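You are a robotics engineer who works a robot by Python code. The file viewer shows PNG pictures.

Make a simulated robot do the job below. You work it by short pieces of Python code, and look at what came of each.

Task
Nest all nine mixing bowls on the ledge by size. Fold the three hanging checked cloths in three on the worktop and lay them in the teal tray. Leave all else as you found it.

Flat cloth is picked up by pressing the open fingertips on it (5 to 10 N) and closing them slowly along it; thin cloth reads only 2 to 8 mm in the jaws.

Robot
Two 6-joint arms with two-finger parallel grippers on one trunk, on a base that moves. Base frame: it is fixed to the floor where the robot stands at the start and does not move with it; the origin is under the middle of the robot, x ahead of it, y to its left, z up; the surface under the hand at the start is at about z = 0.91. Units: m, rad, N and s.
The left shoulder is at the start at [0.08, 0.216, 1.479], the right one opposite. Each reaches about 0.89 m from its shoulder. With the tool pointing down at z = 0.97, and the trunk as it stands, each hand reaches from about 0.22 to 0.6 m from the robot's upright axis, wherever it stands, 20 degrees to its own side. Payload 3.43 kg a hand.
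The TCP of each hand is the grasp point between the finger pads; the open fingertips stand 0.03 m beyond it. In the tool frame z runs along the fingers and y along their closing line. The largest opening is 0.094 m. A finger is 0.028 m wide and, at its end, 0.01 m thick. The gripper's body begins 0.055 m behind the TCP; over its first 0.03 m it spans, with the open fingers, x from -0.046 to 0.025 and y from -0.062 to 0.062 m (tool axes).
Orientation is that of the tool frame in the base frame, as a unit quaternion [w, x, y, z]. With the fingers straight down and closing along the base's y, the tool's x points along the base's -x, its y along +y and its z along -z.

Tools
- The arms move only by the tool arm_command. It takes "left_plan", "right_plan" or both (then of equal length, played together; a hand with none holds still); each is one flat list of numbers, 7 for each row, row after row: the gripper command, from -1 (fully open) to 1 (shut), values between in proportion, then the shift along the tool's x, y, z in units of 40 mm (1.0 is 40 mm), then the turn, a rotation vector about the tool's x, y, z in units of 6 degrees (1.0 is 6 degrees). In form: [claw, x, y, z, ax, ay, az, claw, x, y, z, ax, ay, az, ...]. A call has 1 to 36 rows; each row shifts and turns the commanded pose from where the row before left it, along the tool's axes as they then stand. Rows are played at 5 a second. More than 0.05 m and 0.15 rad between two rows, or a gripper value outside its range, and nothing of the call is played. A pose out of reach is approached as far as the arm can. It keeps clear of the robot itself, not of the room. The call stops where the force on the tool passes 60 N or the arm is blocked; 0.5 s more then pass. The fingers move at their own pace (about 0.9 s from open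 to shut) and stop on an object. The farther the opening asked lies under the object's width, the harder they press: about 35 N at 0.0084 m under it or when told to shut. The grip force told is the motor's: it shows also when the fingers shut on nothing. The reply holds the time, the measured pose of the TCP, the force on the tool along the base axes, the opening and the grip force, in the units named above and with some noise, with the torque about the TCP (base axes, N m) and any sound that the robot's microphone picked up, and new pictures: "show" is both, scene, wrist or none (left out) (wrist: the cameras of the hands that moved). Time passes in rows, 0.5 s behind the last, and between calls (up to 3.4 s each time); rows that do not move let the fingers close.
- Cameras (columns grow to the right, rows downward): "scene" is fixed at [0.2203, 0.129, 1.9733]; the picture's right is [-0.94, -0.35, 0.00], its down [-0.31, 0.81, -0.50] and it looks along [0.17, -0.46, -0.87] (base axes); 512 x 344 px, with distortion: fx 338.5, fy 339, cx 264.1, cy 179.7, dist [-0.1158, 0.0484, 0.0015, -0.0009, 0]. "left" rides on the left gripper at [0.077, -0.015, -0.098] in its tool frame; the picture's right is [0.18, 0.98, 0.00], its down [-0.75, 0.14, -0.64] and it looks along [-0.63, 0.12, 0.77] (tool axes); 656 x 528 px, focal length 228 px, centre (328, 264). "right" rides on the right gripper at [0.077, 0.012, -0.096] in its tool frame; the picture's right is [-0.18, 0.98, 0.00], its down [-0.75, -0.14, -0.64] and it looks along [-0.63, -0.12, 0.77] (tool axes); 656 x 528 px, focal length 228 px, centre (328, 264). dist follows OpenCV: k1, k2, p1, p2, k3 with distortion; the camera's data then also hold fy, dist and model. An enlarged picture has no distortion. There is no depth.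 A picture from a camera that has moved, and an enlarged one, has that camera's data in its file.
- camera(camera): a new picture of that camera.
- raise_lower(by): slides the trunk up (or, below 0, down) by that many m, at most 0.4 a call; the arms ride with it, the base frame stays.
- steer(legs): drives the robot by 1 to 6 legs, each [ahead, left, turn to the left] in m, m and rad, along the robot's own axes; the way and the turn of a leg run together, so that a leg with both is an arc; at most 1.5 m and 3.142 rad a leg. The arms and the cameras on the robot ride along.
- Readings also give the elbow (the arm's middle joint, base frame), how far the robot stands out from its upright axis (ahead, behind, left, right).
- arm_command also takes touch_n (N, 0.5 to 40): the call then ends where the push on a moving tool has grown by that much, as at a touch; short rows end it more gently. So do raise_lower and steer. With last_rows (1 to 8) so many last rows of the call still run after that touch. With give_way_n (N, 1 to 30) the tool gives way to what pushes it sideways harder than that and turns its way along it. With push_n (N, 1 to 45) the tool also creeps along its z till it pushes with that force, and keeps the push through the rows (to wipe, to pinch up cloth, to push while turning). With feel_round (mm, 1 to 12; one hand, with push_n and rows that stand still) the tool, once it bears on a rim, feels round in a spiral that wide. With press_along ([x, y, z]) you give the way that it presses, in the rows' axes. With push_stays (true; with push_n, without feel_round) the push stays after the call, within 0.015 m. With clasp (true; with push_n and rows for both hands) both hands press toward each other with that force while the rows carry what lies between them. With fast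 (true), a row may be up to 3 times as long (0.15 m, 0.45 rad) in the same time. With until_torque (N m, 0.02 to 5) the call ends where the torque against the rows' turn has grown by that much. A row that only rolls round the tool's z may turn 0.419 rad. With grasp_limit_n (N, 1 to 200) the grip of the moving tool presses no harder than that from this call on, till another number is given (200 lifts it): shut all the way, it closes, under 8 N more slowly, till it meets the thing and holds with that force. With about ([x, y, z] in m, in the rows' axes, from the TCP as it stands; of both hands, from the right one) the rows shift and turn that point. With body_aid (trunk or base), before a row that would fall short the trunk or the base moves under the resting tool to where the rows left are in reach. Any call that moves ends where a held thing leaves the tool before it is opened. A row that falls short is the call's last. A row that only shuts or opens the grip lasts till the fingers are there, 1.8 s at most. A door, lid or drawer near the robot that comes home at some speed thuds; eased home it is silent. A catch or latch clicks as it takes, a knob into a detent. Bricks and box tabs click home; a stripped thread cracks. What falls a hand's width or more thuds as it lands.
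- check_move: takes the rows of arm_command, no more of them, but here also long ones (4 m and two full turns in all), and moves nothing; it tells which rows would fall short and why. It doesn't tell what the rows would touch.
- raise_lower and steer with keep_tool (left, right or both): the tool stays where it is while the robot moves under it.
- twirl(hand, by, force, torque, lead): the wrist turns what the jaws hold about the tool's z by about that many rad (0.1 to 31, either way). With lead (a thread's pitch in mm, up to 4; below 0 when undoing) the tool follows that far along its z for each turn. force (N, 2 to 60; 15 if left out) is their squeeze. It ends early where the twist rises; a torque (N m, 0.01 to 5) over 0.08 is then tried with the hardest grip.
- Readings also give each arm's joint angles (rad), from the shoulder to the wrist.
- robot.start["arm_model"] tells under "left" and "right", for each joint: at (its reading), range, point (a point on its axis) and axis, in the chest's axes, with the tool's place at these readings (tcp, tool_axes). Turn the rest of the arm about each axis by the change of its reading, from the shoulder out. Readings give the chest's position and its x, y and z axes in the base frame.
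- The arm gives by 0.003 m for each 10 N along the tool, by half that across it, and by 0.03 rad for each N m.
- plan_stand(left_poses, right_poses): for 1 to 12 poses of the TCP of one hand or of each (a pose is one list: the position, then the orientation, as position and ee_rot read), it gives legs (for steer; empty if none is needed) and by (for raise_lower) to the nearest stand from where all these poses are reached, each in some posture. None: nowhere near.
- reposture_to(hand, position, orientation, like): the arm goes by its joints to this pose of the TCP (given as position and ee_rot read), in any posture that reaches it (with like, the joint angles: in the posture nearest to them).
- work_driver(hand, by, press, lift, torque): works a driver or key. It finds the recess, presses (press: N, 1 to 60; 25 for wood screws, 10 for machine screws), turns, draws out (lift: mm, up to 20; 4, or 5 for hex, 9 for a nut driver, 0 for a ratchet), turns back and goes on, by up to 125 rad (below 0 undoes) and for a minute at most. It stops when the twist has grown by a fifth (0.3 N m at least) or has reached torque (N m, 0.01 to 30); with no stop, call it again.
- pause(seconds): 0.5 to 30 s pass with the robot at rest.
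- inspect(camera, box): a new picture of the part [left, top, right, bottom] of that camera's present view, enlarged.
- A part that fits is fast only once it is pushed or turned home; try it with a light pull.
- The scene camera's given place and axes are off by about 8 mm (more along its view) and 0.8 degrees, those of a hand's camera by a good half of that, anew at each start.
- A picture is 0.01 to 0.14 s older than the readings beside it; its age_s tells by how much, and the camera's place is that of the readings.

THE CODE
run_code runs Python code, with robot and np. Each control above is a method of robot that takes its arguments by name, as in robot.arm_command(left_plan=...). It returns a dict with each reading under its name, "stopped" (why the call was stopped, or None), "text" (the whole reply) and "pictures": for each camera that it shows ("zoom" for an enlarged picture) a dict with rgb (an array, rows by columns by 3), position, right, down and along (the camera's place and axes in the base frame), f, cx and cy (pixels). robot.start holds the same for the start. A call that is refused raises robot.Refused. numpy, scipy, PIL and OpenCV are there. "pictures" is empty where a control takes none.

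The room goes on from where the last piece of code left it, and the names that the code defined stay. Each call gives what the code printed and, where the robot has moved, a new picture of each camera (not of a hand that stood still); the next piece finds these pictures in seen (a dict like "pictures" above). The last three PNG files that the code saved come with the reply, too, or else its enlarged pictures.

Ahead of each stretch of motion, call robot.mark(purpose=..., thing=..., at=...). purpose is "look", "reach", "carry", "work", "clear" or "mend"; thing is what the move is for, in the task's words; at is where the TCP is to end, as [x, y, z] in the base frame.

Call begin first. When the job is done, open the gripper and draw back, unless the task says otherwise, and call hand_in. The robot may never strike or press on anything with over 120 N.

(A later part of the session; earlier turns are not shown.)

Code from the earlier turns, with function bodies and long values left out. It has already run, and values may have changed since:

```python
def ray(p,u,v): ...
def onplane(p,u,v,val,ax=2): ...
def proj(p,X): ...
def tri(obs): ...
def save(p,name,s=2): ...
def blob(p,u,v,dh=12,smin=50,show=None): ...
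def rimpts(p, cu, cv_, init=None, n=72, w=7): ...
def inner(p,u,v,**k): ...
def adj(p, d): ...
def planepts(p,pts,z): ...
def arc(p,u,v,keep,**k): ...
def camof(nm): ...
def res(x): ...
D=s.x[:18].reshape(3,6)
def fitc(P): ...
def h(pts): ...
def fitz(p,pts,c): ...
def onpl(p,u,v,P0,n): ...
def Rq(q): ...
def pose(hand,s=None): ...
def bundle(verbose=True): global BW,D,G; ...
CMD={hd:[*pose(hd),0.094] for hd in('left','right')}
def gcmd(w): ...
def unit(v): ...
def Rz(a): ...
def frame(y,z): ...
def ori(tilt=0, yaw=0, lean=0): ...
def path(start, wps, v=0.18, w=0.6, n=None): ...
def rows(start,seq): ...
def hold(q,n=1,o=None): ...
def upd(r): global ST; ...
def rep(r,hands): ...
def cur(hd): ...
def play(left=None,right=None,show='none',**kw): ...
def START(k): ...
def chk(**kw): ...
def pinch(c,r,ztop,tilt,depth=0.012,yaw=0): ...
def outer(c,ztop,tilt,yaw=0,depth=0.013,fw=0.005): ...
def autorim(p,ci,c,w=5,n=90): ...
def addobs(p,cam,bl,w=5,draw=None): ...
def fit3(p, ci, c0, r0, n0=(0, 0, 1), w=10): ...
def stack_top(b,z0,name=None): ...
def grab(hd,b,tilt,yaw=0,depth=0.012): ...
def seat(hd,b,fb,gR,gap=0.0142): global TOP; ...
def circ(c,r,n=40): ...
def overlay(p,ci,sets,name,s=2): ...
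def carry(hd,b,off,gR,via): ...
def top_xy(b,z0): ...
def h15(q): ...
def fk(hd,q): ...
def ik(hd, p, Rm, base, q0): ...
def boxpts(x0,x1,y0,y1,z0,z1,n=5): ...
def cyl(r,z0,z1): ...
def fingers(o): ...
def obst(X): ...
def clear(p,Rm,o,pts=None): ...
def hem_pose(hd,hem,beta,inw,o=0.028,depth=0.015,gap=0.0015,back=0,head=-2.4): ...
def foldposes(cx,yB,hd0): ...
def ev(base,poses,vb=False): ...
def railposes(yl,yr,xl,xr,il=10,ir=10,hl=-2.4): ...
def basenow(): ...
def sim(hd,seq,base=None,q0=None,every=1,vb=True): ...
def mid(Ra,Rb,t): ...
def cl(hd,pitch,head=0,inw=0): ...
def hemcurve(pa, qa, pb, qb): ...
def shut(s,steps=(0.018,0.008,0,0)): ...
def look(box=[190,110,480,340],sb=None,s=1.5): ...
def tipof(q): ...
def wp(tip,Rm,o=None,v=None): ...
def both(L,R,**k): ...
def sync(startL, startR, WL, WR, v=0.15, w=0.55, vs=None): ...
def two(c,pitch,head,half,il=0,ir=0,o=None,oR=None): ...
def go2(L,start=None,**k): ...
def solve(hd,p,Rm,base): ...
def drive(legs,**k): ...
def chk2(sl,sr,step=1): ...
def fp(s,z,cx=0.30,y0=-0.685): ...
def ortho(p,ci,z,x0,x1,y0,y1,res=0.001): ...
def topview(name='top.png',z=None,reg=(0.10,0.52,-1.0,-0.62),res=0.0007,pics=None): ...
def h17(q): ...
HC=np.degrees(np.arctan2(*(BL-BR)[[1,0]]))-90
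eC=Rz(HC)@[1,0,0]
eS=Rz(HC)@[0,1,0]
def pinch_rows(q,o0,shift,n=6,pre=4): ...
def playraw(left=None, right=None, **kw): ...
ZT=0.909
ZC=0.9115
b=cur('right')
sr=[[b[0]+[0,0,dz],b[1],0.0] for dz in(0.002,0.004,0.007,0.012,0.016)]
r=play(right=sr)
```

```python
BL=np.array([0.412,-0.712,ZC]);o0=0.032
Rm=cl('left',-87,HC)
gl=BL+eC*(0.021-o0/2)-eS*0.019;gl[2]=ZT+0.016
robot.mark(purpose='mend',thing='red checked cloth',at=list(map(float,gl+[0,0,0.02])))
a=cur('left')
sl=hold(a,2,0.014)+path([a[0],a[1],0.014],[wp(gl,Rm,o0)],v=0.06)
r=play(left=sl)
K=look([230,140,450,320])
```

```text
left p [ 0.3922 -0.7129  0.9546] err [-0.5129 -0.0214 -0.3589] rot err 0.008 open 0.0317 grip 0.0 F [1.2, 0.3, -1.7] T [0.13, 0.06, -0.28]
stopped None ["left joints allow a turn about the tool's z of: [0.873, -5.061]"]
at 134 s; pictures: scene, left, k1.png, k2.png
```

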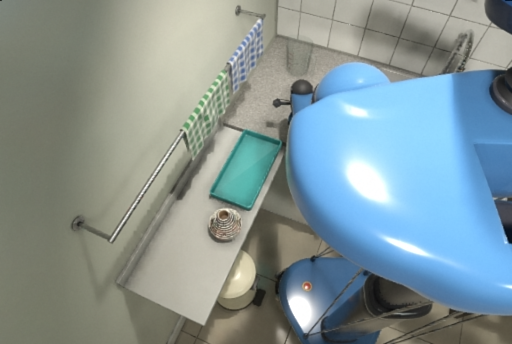

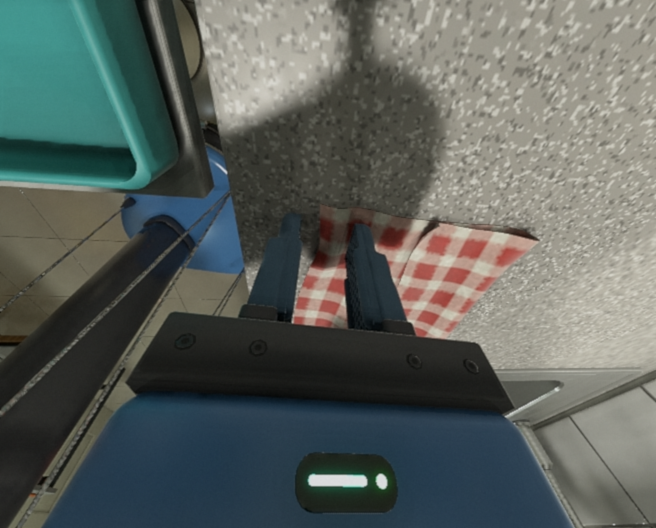

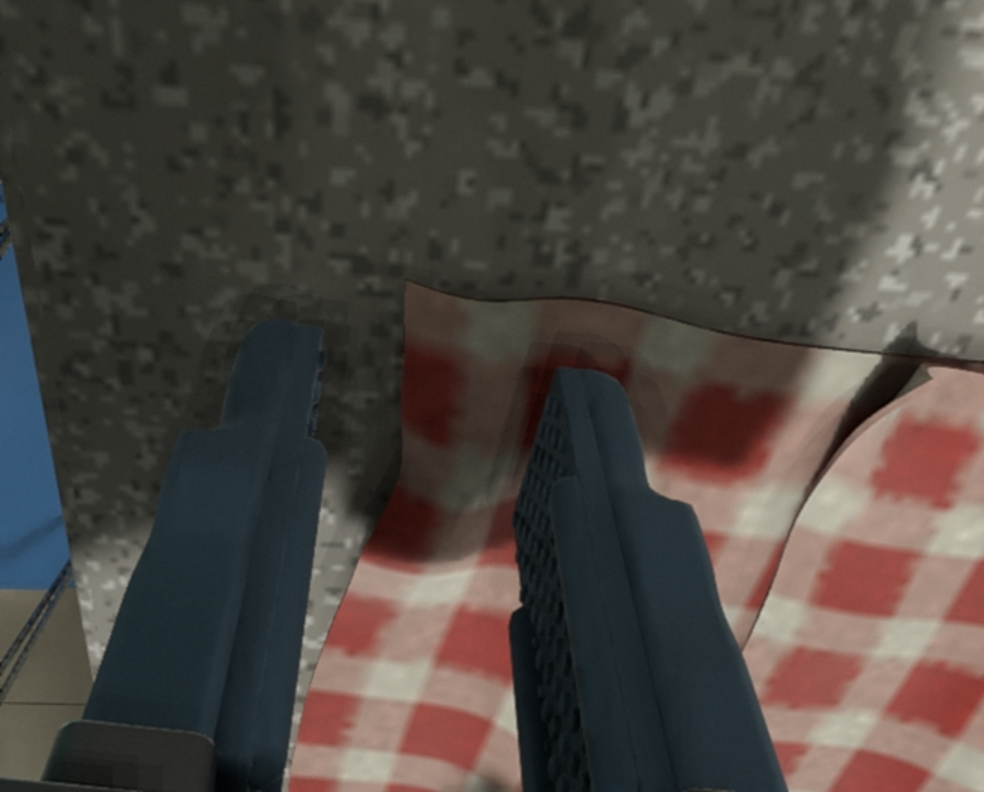

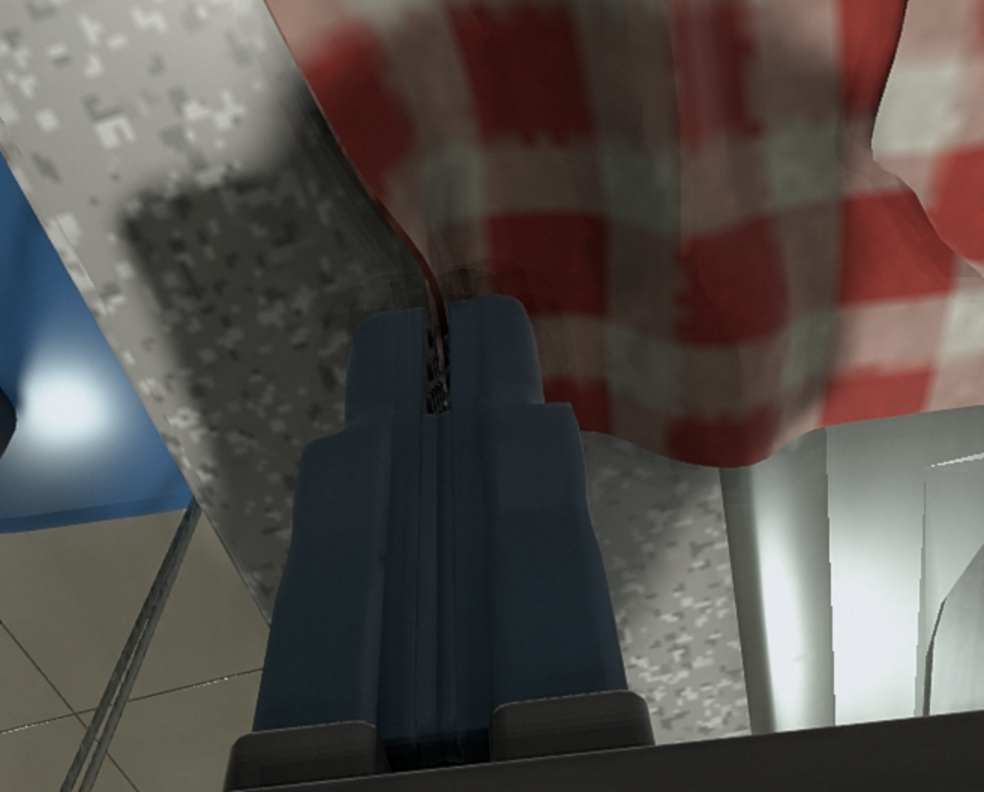

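```python
k1=adj(K[0],D[1]);BL=onplane(k1,*h15([406,281]),ZC);print(BL,onplane(k1,*h15([402,420]),ZC))
gl=BL+eC*(0.018-o0/2)-eS*0.017;gl[2]=ZT+0.006
robot.mark(purpose='mend',thing='red checked cloth',at=list(map(float,gl+[0,0,0.03])))
r=play(left=path(cur('left'),[wp(gl,Rm,o0)],v=0.05))
r=playraw(left=pinch_rows(CMD['left'],o0,eC,pre=3),push_n=6)
b=cur('left')
r=play(left=[[b[0]+[0,0,dz],b[1],0.0] for dz in(0.002,0.004,0.007,0.012,0.016)])
K=look([230,140,450,320])
```

```text
[ 0.4098 -0.711   0.9115] [ 0.3854 -0.7112  0.9115]
left p [ 0.3935 -0.7097  0.9456] err [ 0.5823 -0.494   0.6411] rot err 0.006 open 0.0317 grip 0.1 F [1.9, 1.8, -0.6] T [-0.07, 0.15, -0.24]
stopped None ["left joints allow a turn about the tool's z of: [0.873, -5.061]"]
left p [ 0.3914 -0.7239  0.9415] err [ 0.4062 -0.3222 -3.4589] rot err 0.011 open 0.0018 grip 30.7 F [1.5, 1.5, 5.7] T [0.12, 0.43, -0.34]
stopped None ["left joints allow a turn about the tool's z of: [0.873, -5.061]"]
left p [ 0.3916 -0.7244  0.9542] err [ 0.2 -0.5 -3.3] rot err 0.003 open 0.0018 grip 31.3 F [1.1, 1.6, -2.2] T [-0.14, 0.19, -0.37]
stopped None ["left joints allow a turn about the tool's z of: [0.873, -5.061]"]
at 138 s; pictures: scene, left, k1.png, k2.png
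```

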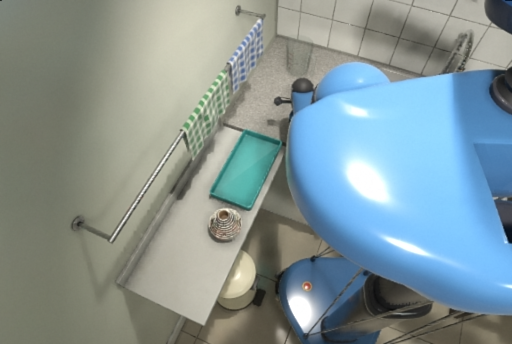

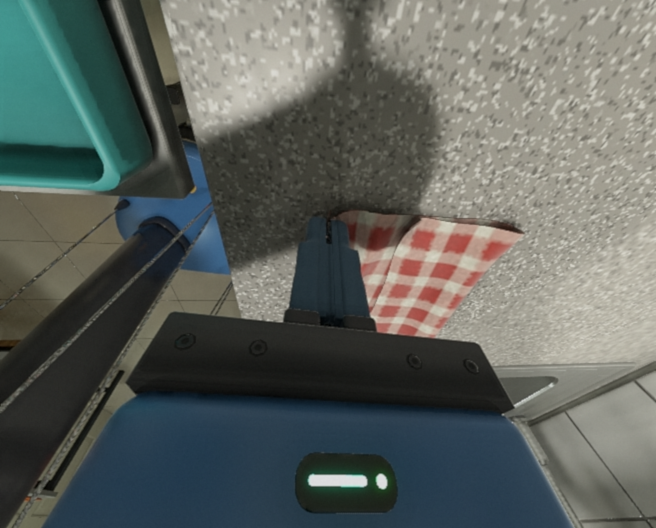

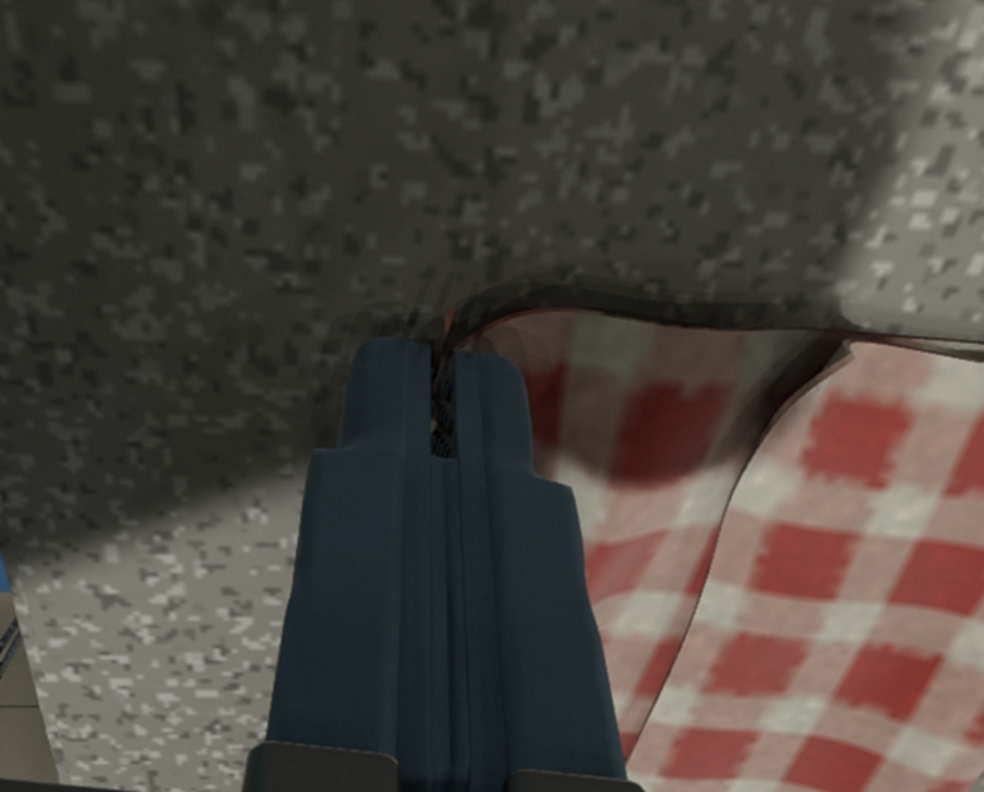

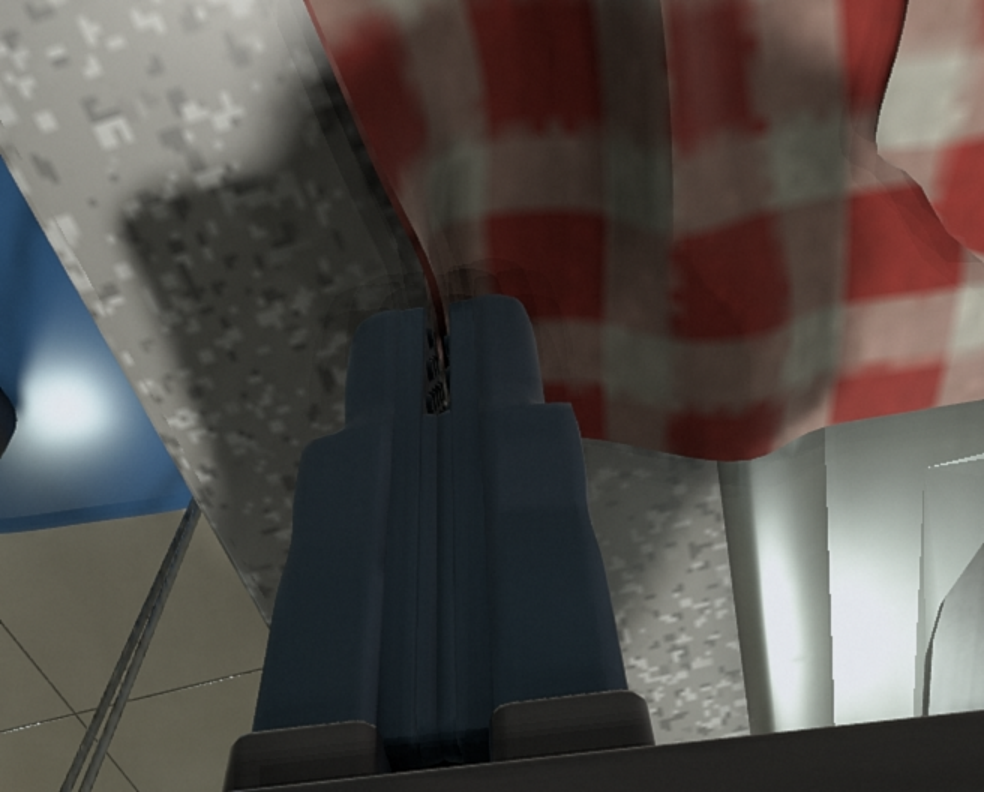

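```python
pL=adj(seen['left'],D[1]);pR=adj(robot.camera(camera='right')['pictures']['right'],D[2])
FL_=onplane(pL,523,233,ZC+0.007);FR_=onplane(pR,540,218,ZC+0.007);print(FL_,FR_,np.linalg.norm(FL_-FR_))
print('bottom side edge',onplane(pL,400,215,ZC),onplane(pR,430,236,ZC))
tL,tR=tipof(cur('left')),tipof(cur('right'));print(tL,tR,(FL_-tL)@eC,(FR_-tR)@eC,(FL_-tL)@eS,(FR_-tR)@eS)
def arc2(endL,endR,prof,head):
    L=[]
    for f,hh,pt in prof:
        a=tL+(endL-tL)*f;b=tR+(endR-tR)*f;a[2]=b[2]=ZT+hh
        L.append((wp(a,cl('left',pt,head),0),wp(b,cl('right',pt,head),0)))
    return L
endL=FL_-eS*0.017-eC*0.004;endR=FR_+eS*0.021-eC*0.004;print(np.linalg.norm(tL-tR),np.linalg.norm(endL-endR))
for pe in(-90,-85,-80):
    sl,sr=go2(arc2(endL,endR,[(0.12,0.048,-88),(0.42,0.072,-88),(0.78,0.06,pe),(0.98,0.034,pe),(1.0,0.017,pe)],HC),v=0.07)
    sim('left',sl,vb=False);sim('right',sr,vb=False)
    if chk2(sl,sr): break
```

```text
[ 0.392  -0.8705  0.9185] [ 0.1355 -0.8338  0.9185] 0.2591624056567325
bottom side edge [ 0.4018 -0.7783  0.9115] [ 0.1411 -0.7623  0.9115]
[ 0.3912 -0.7262  0.9243] [ 0.1814 -0.6969  0.9246] 0.14298226425196267 0.14187917110160672 0.019914106140752882 -0.027347569774798908
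0.21189419325695108 0.22116419562604556
left 15 rows; margin 0.21 step 0.13 err 0.000 {'top': 0.016} q end [-0.08  0.85  0.51 -0.   -1.35 -1.97]
right 15 rows; margin 0.14 step 0.06 err 0.000 {'top': 0.016} q end [-0.37  0.51  1.11  0.   -1.63  2.41]
every row is in reach
at 138 s; pictures: scene
```

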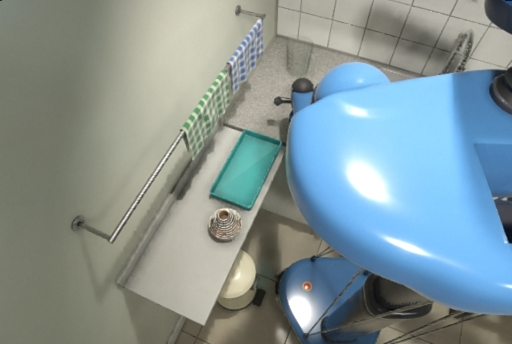

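```python
endR=FR_+eS*0.024-eC*0.004
sl,sr=go2(arc2(endL,endR,[(0.12,0.048,-88),(0.42,0.072,-89),(0.78,0.06,-90),(0.98,0.036,-90),(1.0,0.018,-90)],HC),v=0.07)
robot.mark(purpose='work',thing='red checked cloth',at=list(map(float,sr[-1][0])))
r=play(left=sl,right=sr)
K=look([150,100,450,340])
```

```text
left p [ 0.3754 -0.8639  0.9567] err [-0.2838  0.4187 -0.3   ] rot err 0.004 open 0.0018 grip 31.1 F [0.2, -0.7, -0.9] T [0.21, 0.23, -0.29]
right p [ 0.1612 -0.833   0.9564] err [ 1.431   0.0698 -0.6   ] rot err 0.004 open 0.0018 grip 35.7 F [-2.9, 3.6, -0.5] T [-0.6, -0.78, 0.0]
stopped None ["left joints allow a turn about the tool's z of: [1.047, -4.887]", "right joints allow a turn about the tool's z of: [0.524, -5.411]"]
at 142 s; pictures: scene, right, left, k1.png, k2.png
```

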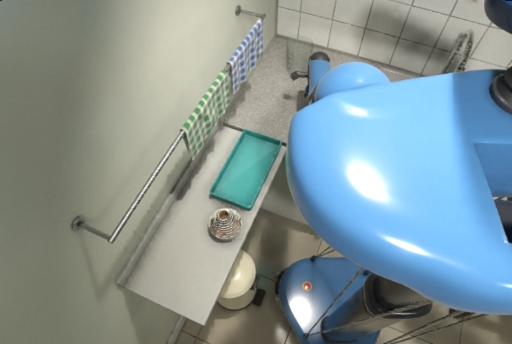

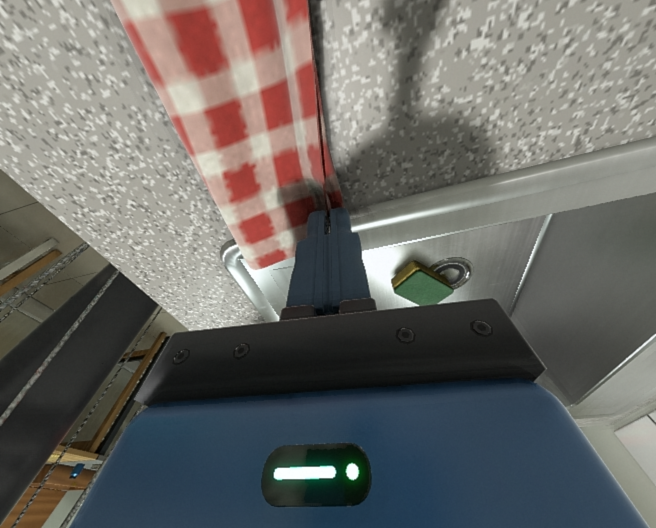

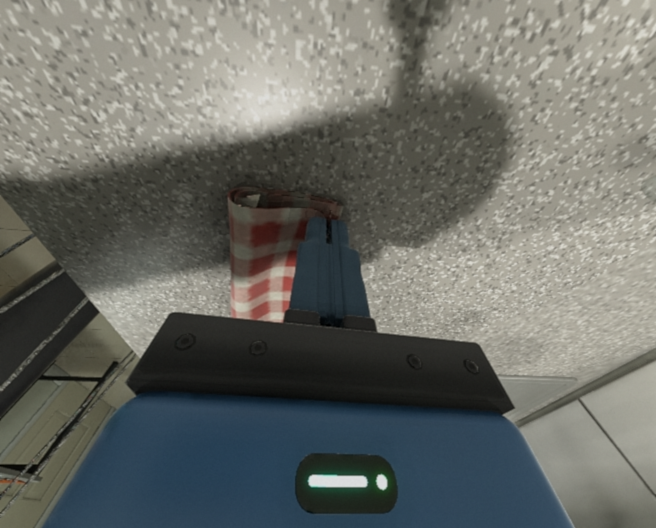

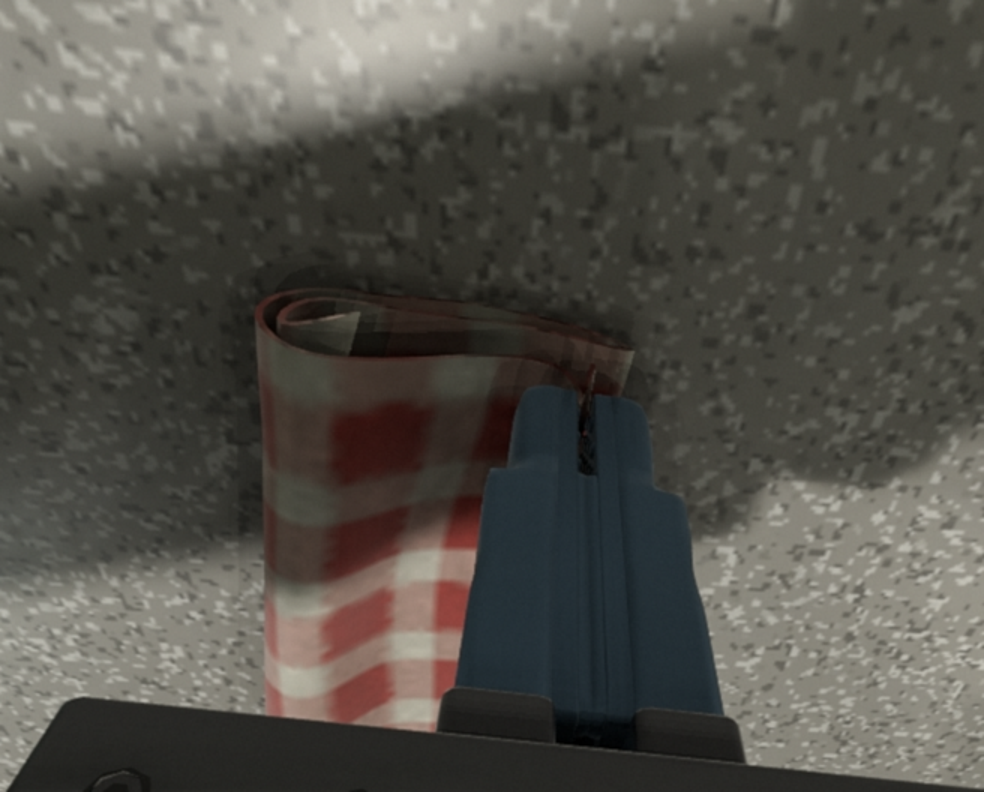

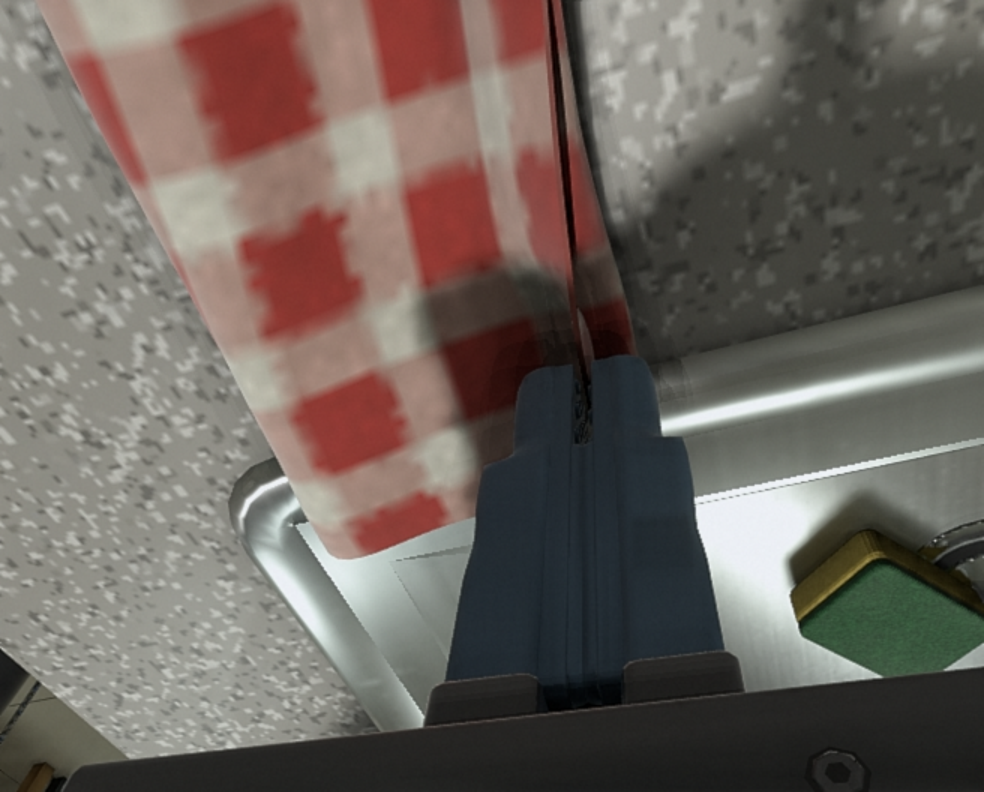

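```python
k1,k2=adj(K[0],D[1]),adj(K[1],D[2])
print(onplane(k1,*h15([258,325]),0.92),onplane(k1,*h15([634,351]),0.917),onplane(k2,*h15([325,552]),0.922))
tL,tR=tipof(cur('left')),tipof(cur('right'))
sl,sr=go2(arc2(tL-eC*0.017,tR-eC*0.017,[(0.5,0.027,-90),(1.0,0.021,-90)],HC),v=0.04)
robot.mark(purpose='work',thing='red checked cloth',at=list(map(float,sr[-1][0])))
r=play(left=sl,right=sr)
K=look([150,100,450,340])
```

```text
[ 0.3975 -0.8041  0.92  ] [ 0.3942 -0.8747  0.917 ] [ 0.1441 -0.7614  0.922 ]
left p [ 0.3777 -0.8471  0.9603] err [-0.0754 -0.0418  0.3   ] rot err 0.004 open 0.0018 grip 31.2 F [0.2, 0.9, -1.6] T [-0.06, 0.32, -0.24]
right p [ 0.163  -0.8165  0.9597] err [-0.4636 -0.4694 -0.3   ] rot err 0.007 open 0.0018 grip 34.9 F [-2.1, 2.8, -0.2] T [-0.4, -0.74, -0.03]
stopped None ["left joints allow a turn about the tool's z of: [1.047, -4.887]", "right joints allow a turn about the tool's z of: [0.524, -5.411]"]
at 143 s; pictures: scene, right, left, k1.png, k2.png
```

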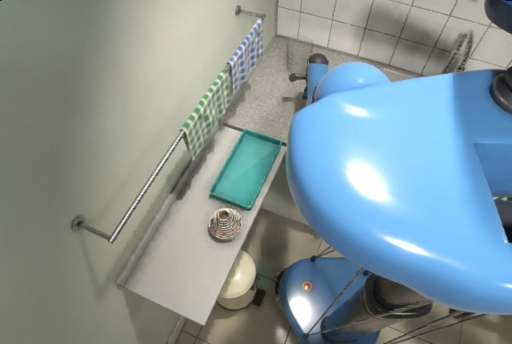

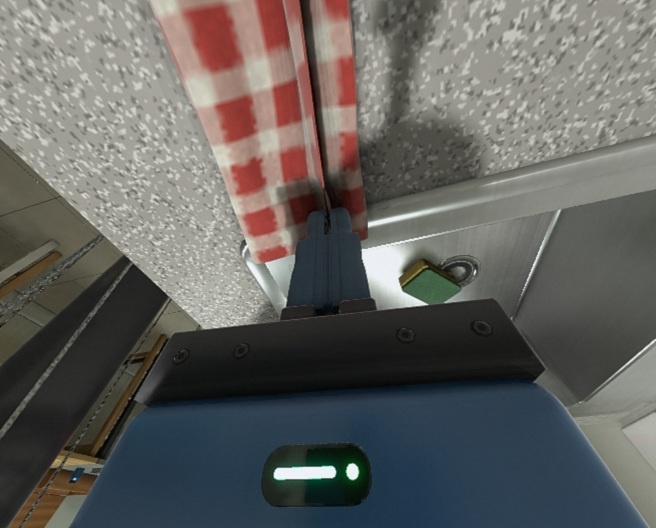

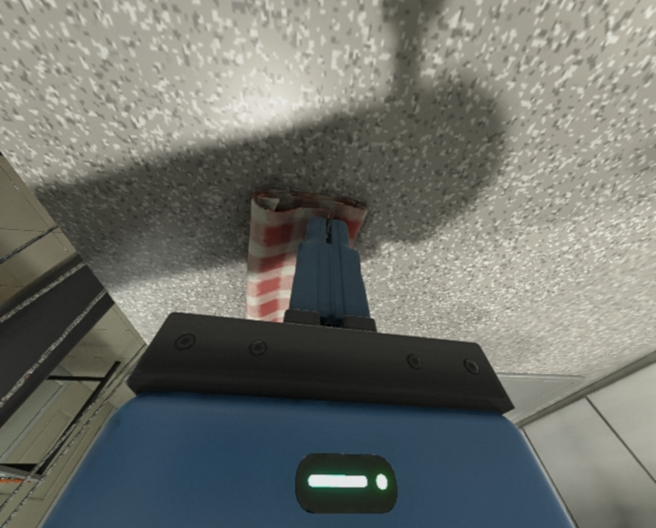

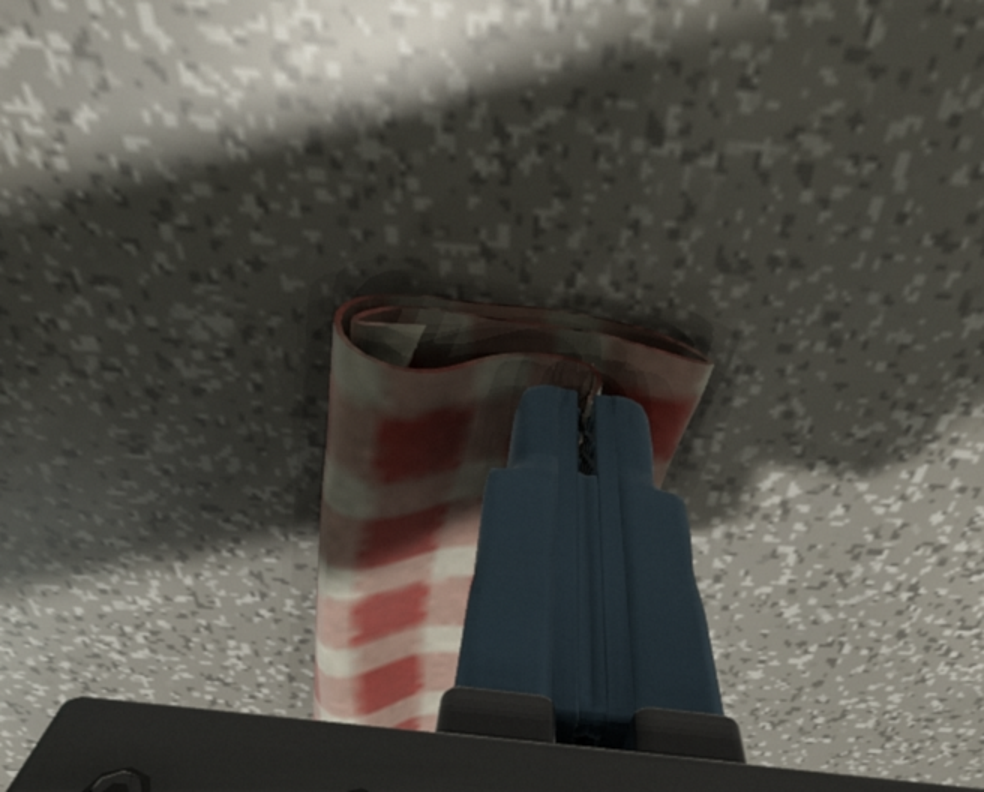

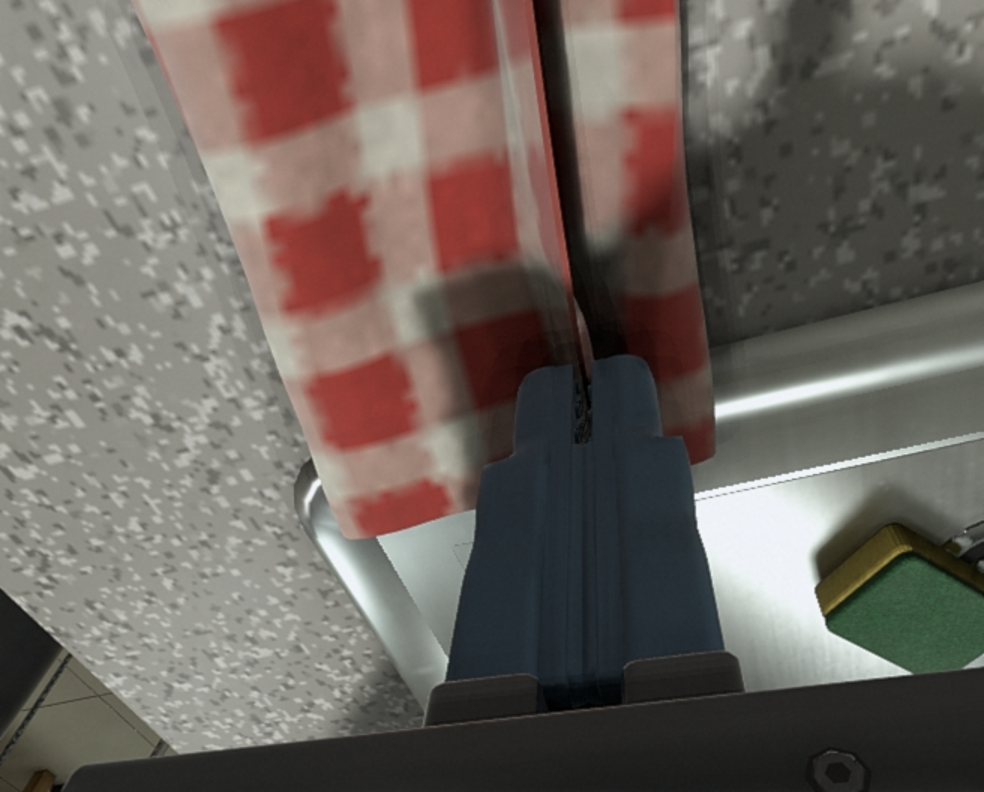

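```python
k1,k2=adj(K[0],D[1]),adj(K[1],D[2])
FL_=onplane(k1,*h15([713,363]),0.917);FR_=onplane(k2,*h15([714,457]),0.919);print(FL_,FR_,onplane(k1,*h15([334,325]),0.92),onplane(k2,*h15([343,535]),0.922))
tL,tR=tipof(cur('left')),tipof(cur('right'))
u0=((FL_-tL)@eC+(FR_-tR)@eC)/2;print((FL_-tL)@eC,(FR_-tR)@eC)
aL,aR=tL+eC*((FL_-tL)@eC),tR+eC*((FR_-tR)@eC)
def upose(u,hh,pt=-90,o=0):
    a=aL-eC*u;b=aR-eC*u;a[2]=b[2]=ZT+hh
    return wp(a,cl('left',pt,HC),o),wp(b,cl('right',pt,HC),o)
sl,sr=go2([upose(0.05,0.055),upose(0.095,0.066),upose(0.13,0.047,-88)],v=0.07)
assert chk2(sl,sr)
robot.mark(purpose='mend',thing='red checked cloth',at=list(map(float,sr[-1][0])))
r=play(left=sl,right=sr)
K=look([230,80,560,340])
```

```text
[ 0.3928 -0.8745  0.917 ] [ 0.1406 -0.837   0.919 ] [ 0.3987 -0.8002  0.92  ] [ 0.1475 -0.7502  0.922 ]
0.025195125070541526 0.023136442408709764
every row is in reach
left p [ 0.3921 -0.742   0.9862] err [0.2352 0.192  0.2183] rot err 0.008 open 0.0018 grip 30.3 F [0.3, -0.1, -0.5] T [0.25, 0.42, -0.36]
right p [ 0.1771 -0.7093  0.9866] err [-0.3899  0.3752  0.6183] rot err 0.007 open 0.0018 grip 34.9 F [-2.1, 2.2, -2.7] T [-0.45, -0.73, -0.17]
stopped None ["left joints allow a turn about the tool's z of: [0.873, -5.061]", "right joints allow a turn about the tool's z of: [0.349, -5.585]"]
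at 146 s; pictures: scene, right, left, k1.png, k2.png
```

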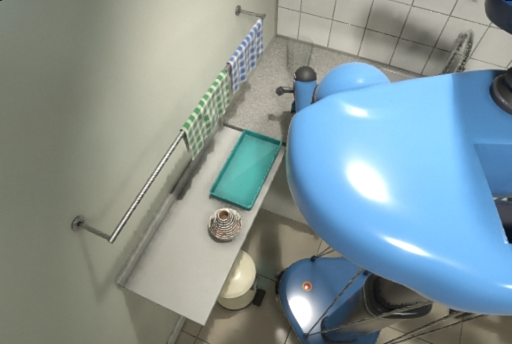

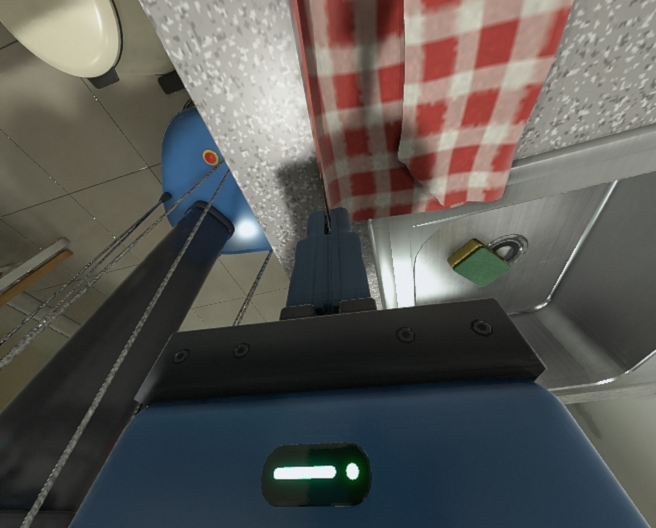

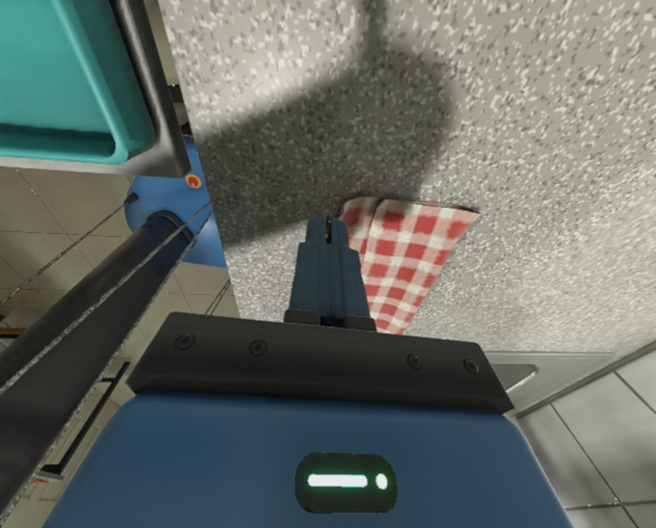

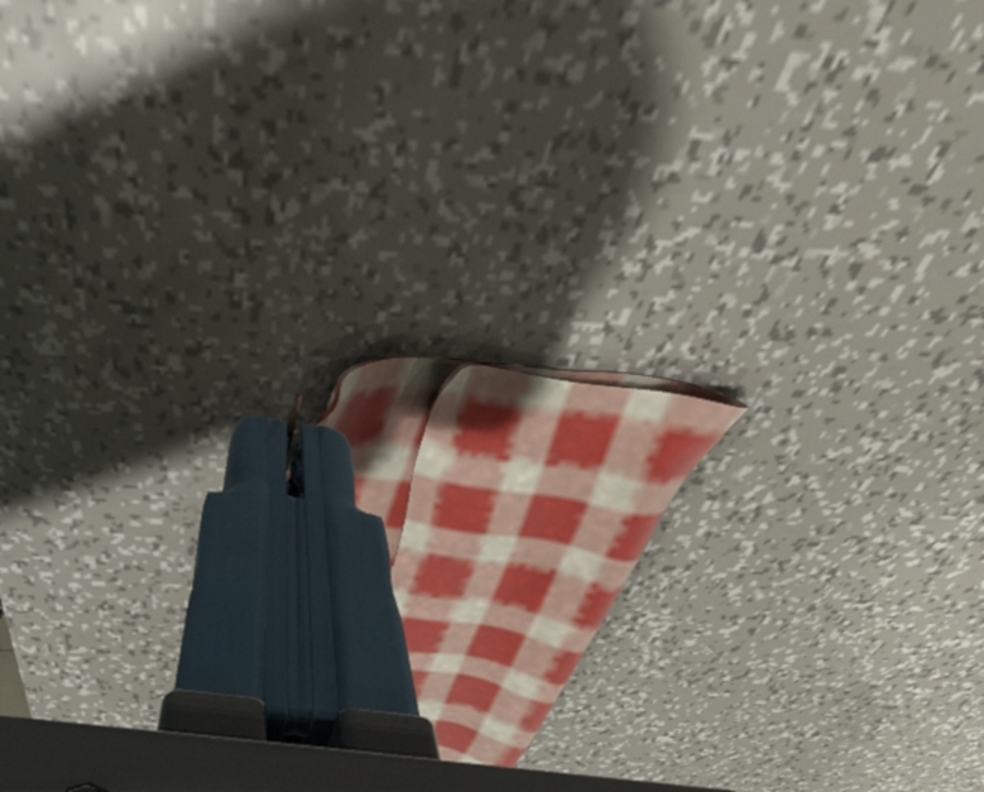

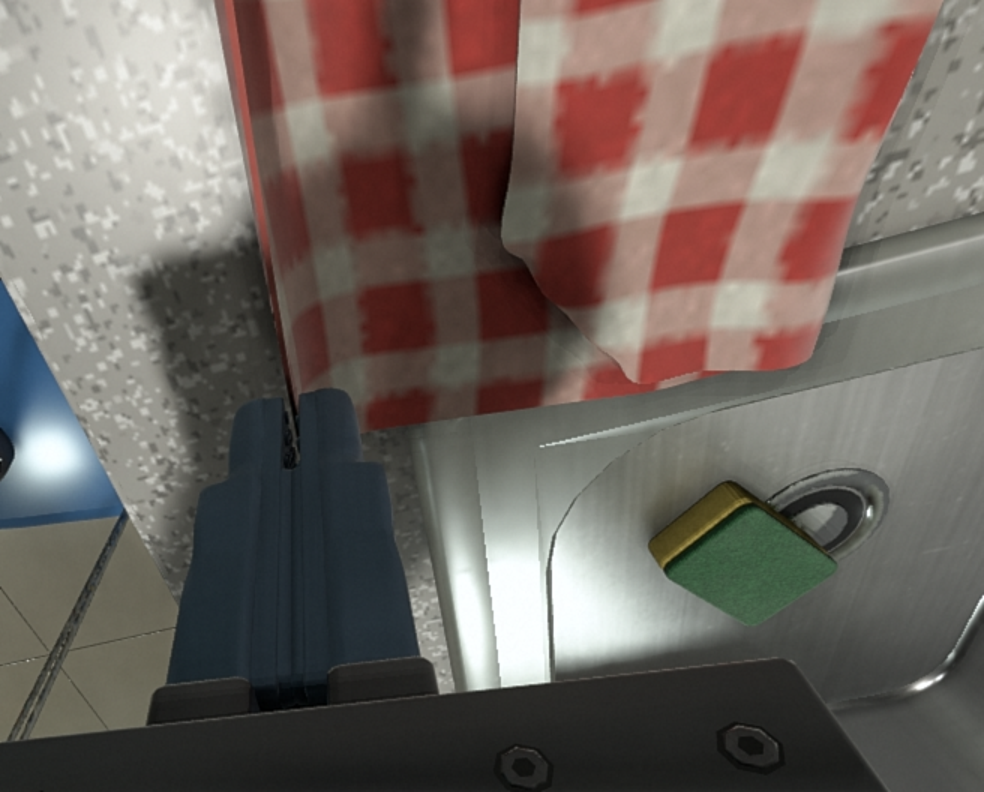

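```python
k1,k2=adj(K[0],D[1]),adj(K[1],D[2])
FL_=onplane(k1,*h15([746,406]),0.917);FR_=onplane(k2,*h15([812,360]),0.919)
AL=onplane(k1,*h15([428,420]),0.916);AR=onplane(k2,*h15([507,200]),0.916);print(FL_,FR_,AL,AR,(FL_-AL)@eC,(FR_-AR)@eC)
tL,tR=tipof(cur('left')),tipof(cur('right'));print((FL_-tL)@eC,(FR_-tR)@eC)
aL,aR=tL+eC*((FL_-tL)@eC),tR+eC*((FR_-tR)@eC)
sl,sr=go2([upose(0.09,0.056),upose(0.052,0.042),upose(0.03,0.020)],v=0.06)
robot.mark(purpose='work',thing='red checked cloth',at=list(map(float,sr[-1][0])))
r=play(left=sl,right=sr)
K=look([150,100,450,340])
```

```text
[ 0.3927 -0.8714  0.917 ] [ 0.1379 -0.8377  0.919 ] [ 0.3854 -0.7842  0.916 ] [ 0.2    -0.7664  0.916 ] 0.08547967220488645 0.07889332508822786
0.12722983578225688 0.13164093018671724
left p [ 0.3792 -0.8395  0.9595] err [ 0.3015 -0.2487  0.5   ] rot err 0.007 open 0.0018 grip 30.7 F [-1.5, 1.4, -2.8] T [0.03, 0.14, -0.39]
right p [ 0.1638 -0.8111  0.9592] err [ 0.3622 -0.2281  0.2   ] rot err 0.008 open 0.0018 grip 35.0 F [-1.7, 3.6, -1.8] T [-0.59, -0.78, -0.06]
stopped None ["left joints allow a turn about the tool's z of: [0.873, -4.887]", "right joints allow a turn about the tool's z of: [0.524, -5.411]"]
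at 148 s; pictures: scene, right, left, k1.png, k2.png
```

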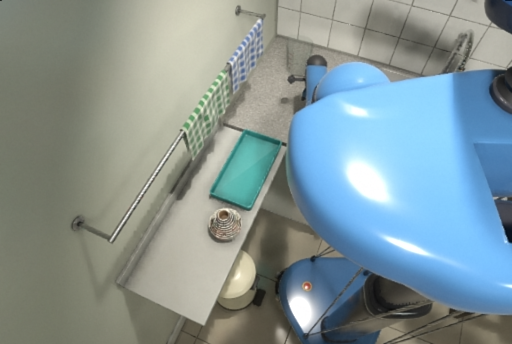

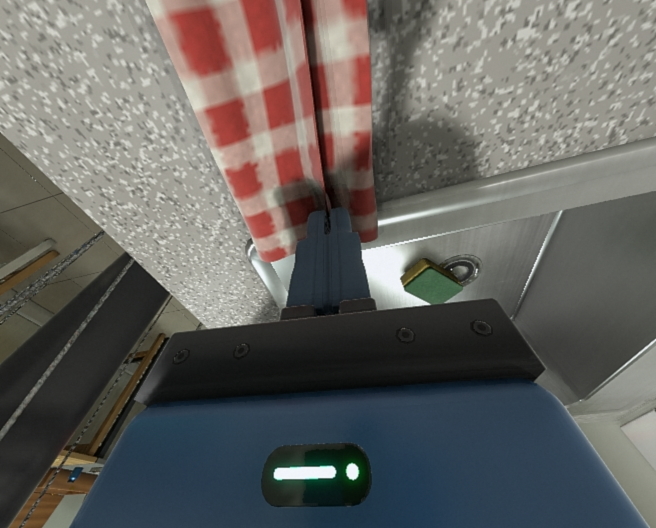

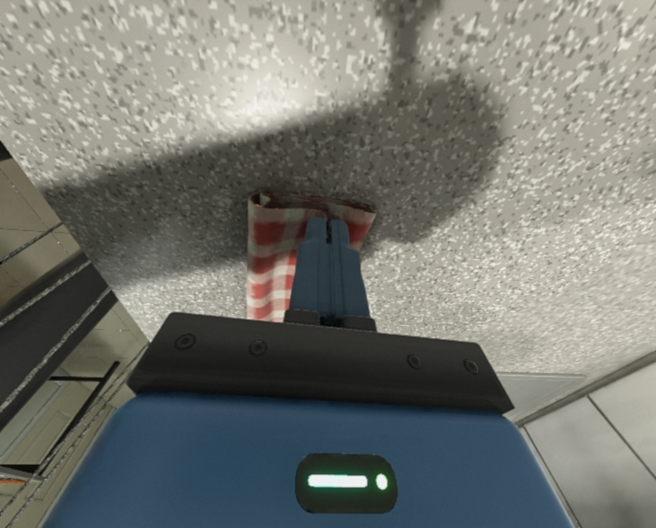

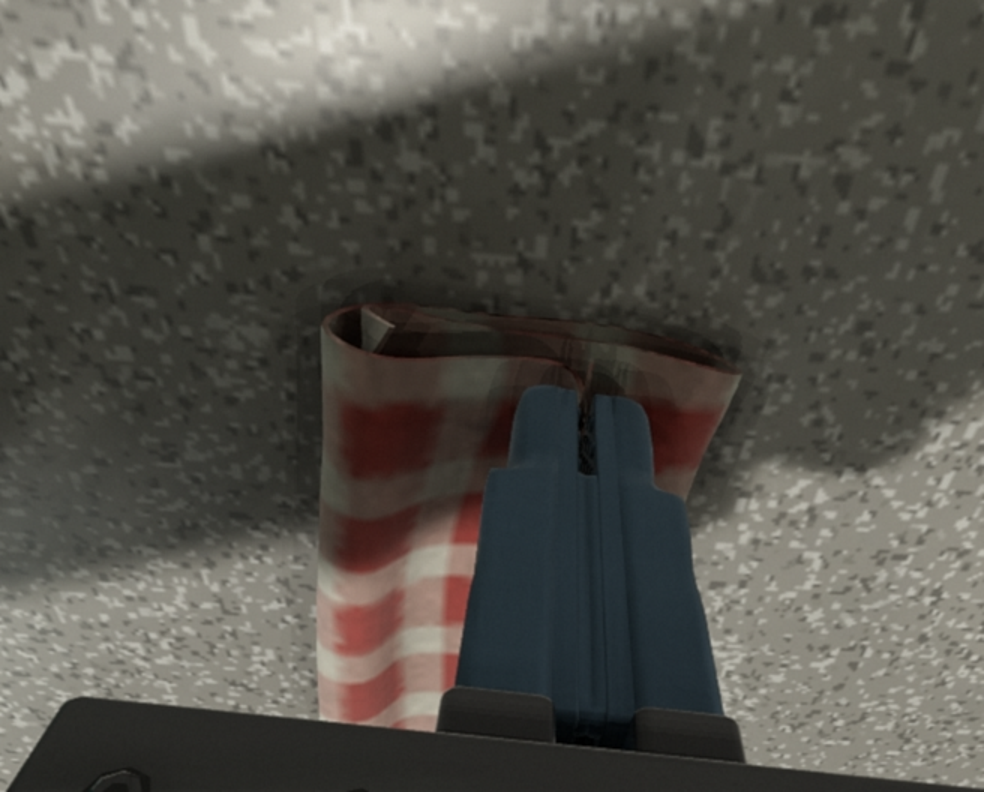

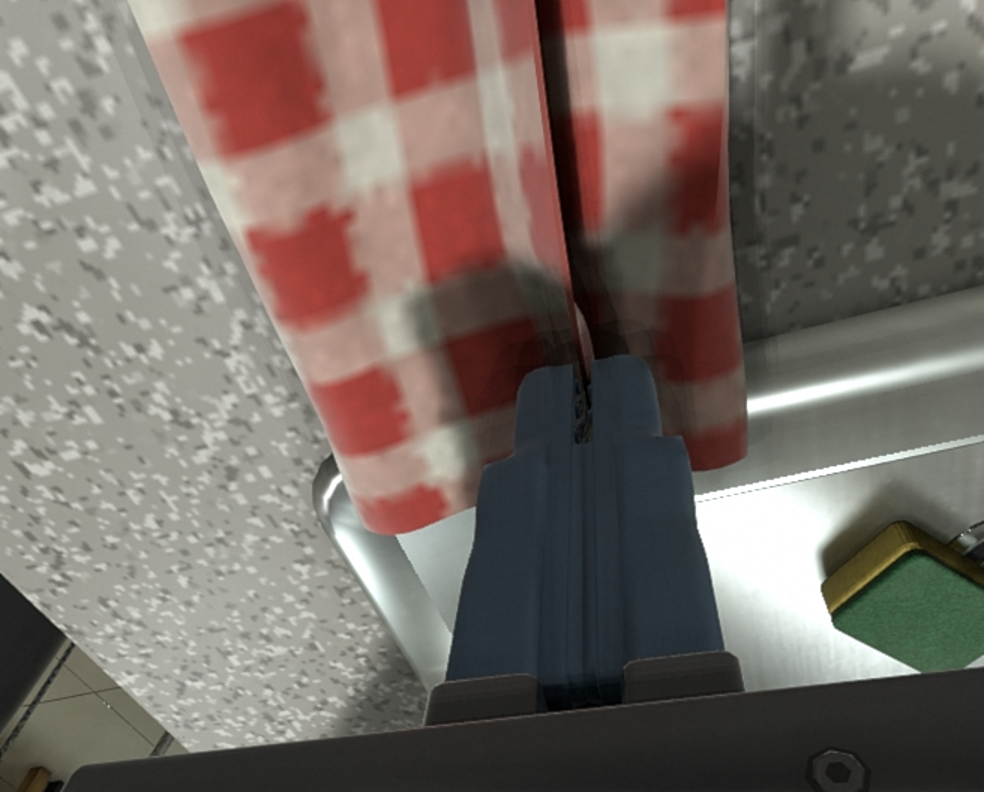

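```python
robot.mark(purpose='clear',thing='red checked cloth',at=list(map(float,upose(0.02,0.04)[1][0])))
sl,sr=go2([upose(0.022,0.019,o=0.016),upose(0.015,0.021,o=0.026),upose(0.016,0.042,o=0.03)],v=0.05)
r=play(left=sl,right=sr)
a,b=upose(0.078,0.04,-87,0.042)
b=(b[0]+eS*0.022,b[1],b[2]);a=(a[0]-eS*0.008,a[1],a[2])
robot.mark(purpose='reach',thing='folded red cloth',at=list(map(float,b[0]-[0,0,0.04])))
sl,sr=go2([(a,b)],v=0.09)
r=play(left=sl,right=sr)
K=look([190,60,490,340]);TP=topview(z=0.919)
```

```text
left p [ 0.3775 -0.8537  0.981 ] err [ 0.4591 -0.5725  0.    ] rot err 0.006 open 0.0298 grip 0.1 F [1.1, 2.2, -1.6] T [-0.06, 0.19, -0.26]
right p [ 0.1619 -0.825   0.9811] err [ 0.3198 -0.2518  0.1   ] rot err 0.002 open 0.0298 grip 0.1 F [-2.4, 3.0, -0.7] T [-0.31, -0.49, -0.1]
stopped None ["left joints allow a turn about the tool's z of: [1.047, -4.887]", "right joints allow a turn about the tool's z of: [0.524, -5.411]"]
left p [ 0.3774 -0.7884  0.9789] err [-0.1465  0.658  -0.0589] rot err 0.005 open 0.0446 grip 0.0 F [2.0, -0.9, -2.8] T [0.24, 0.18, -0.33]
right p [ 0.1916 -0.7637  0.9797] err [-0.2205  0.9592  0.7411] rot err 0.003 open 0.0421 grip 0.1 F [-4.1, 1.6, -1.4] T [-0.24, -0.6, -0.01]
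stopped None ["left joints allow a turn about the tool's z of: [0.873, -4.887]", "right joints allow a turn about the tool's z of: [0.349, -5.411]"]
at 152 s; pictures: scene, right, left, k1.png, k2.png, top.png
```

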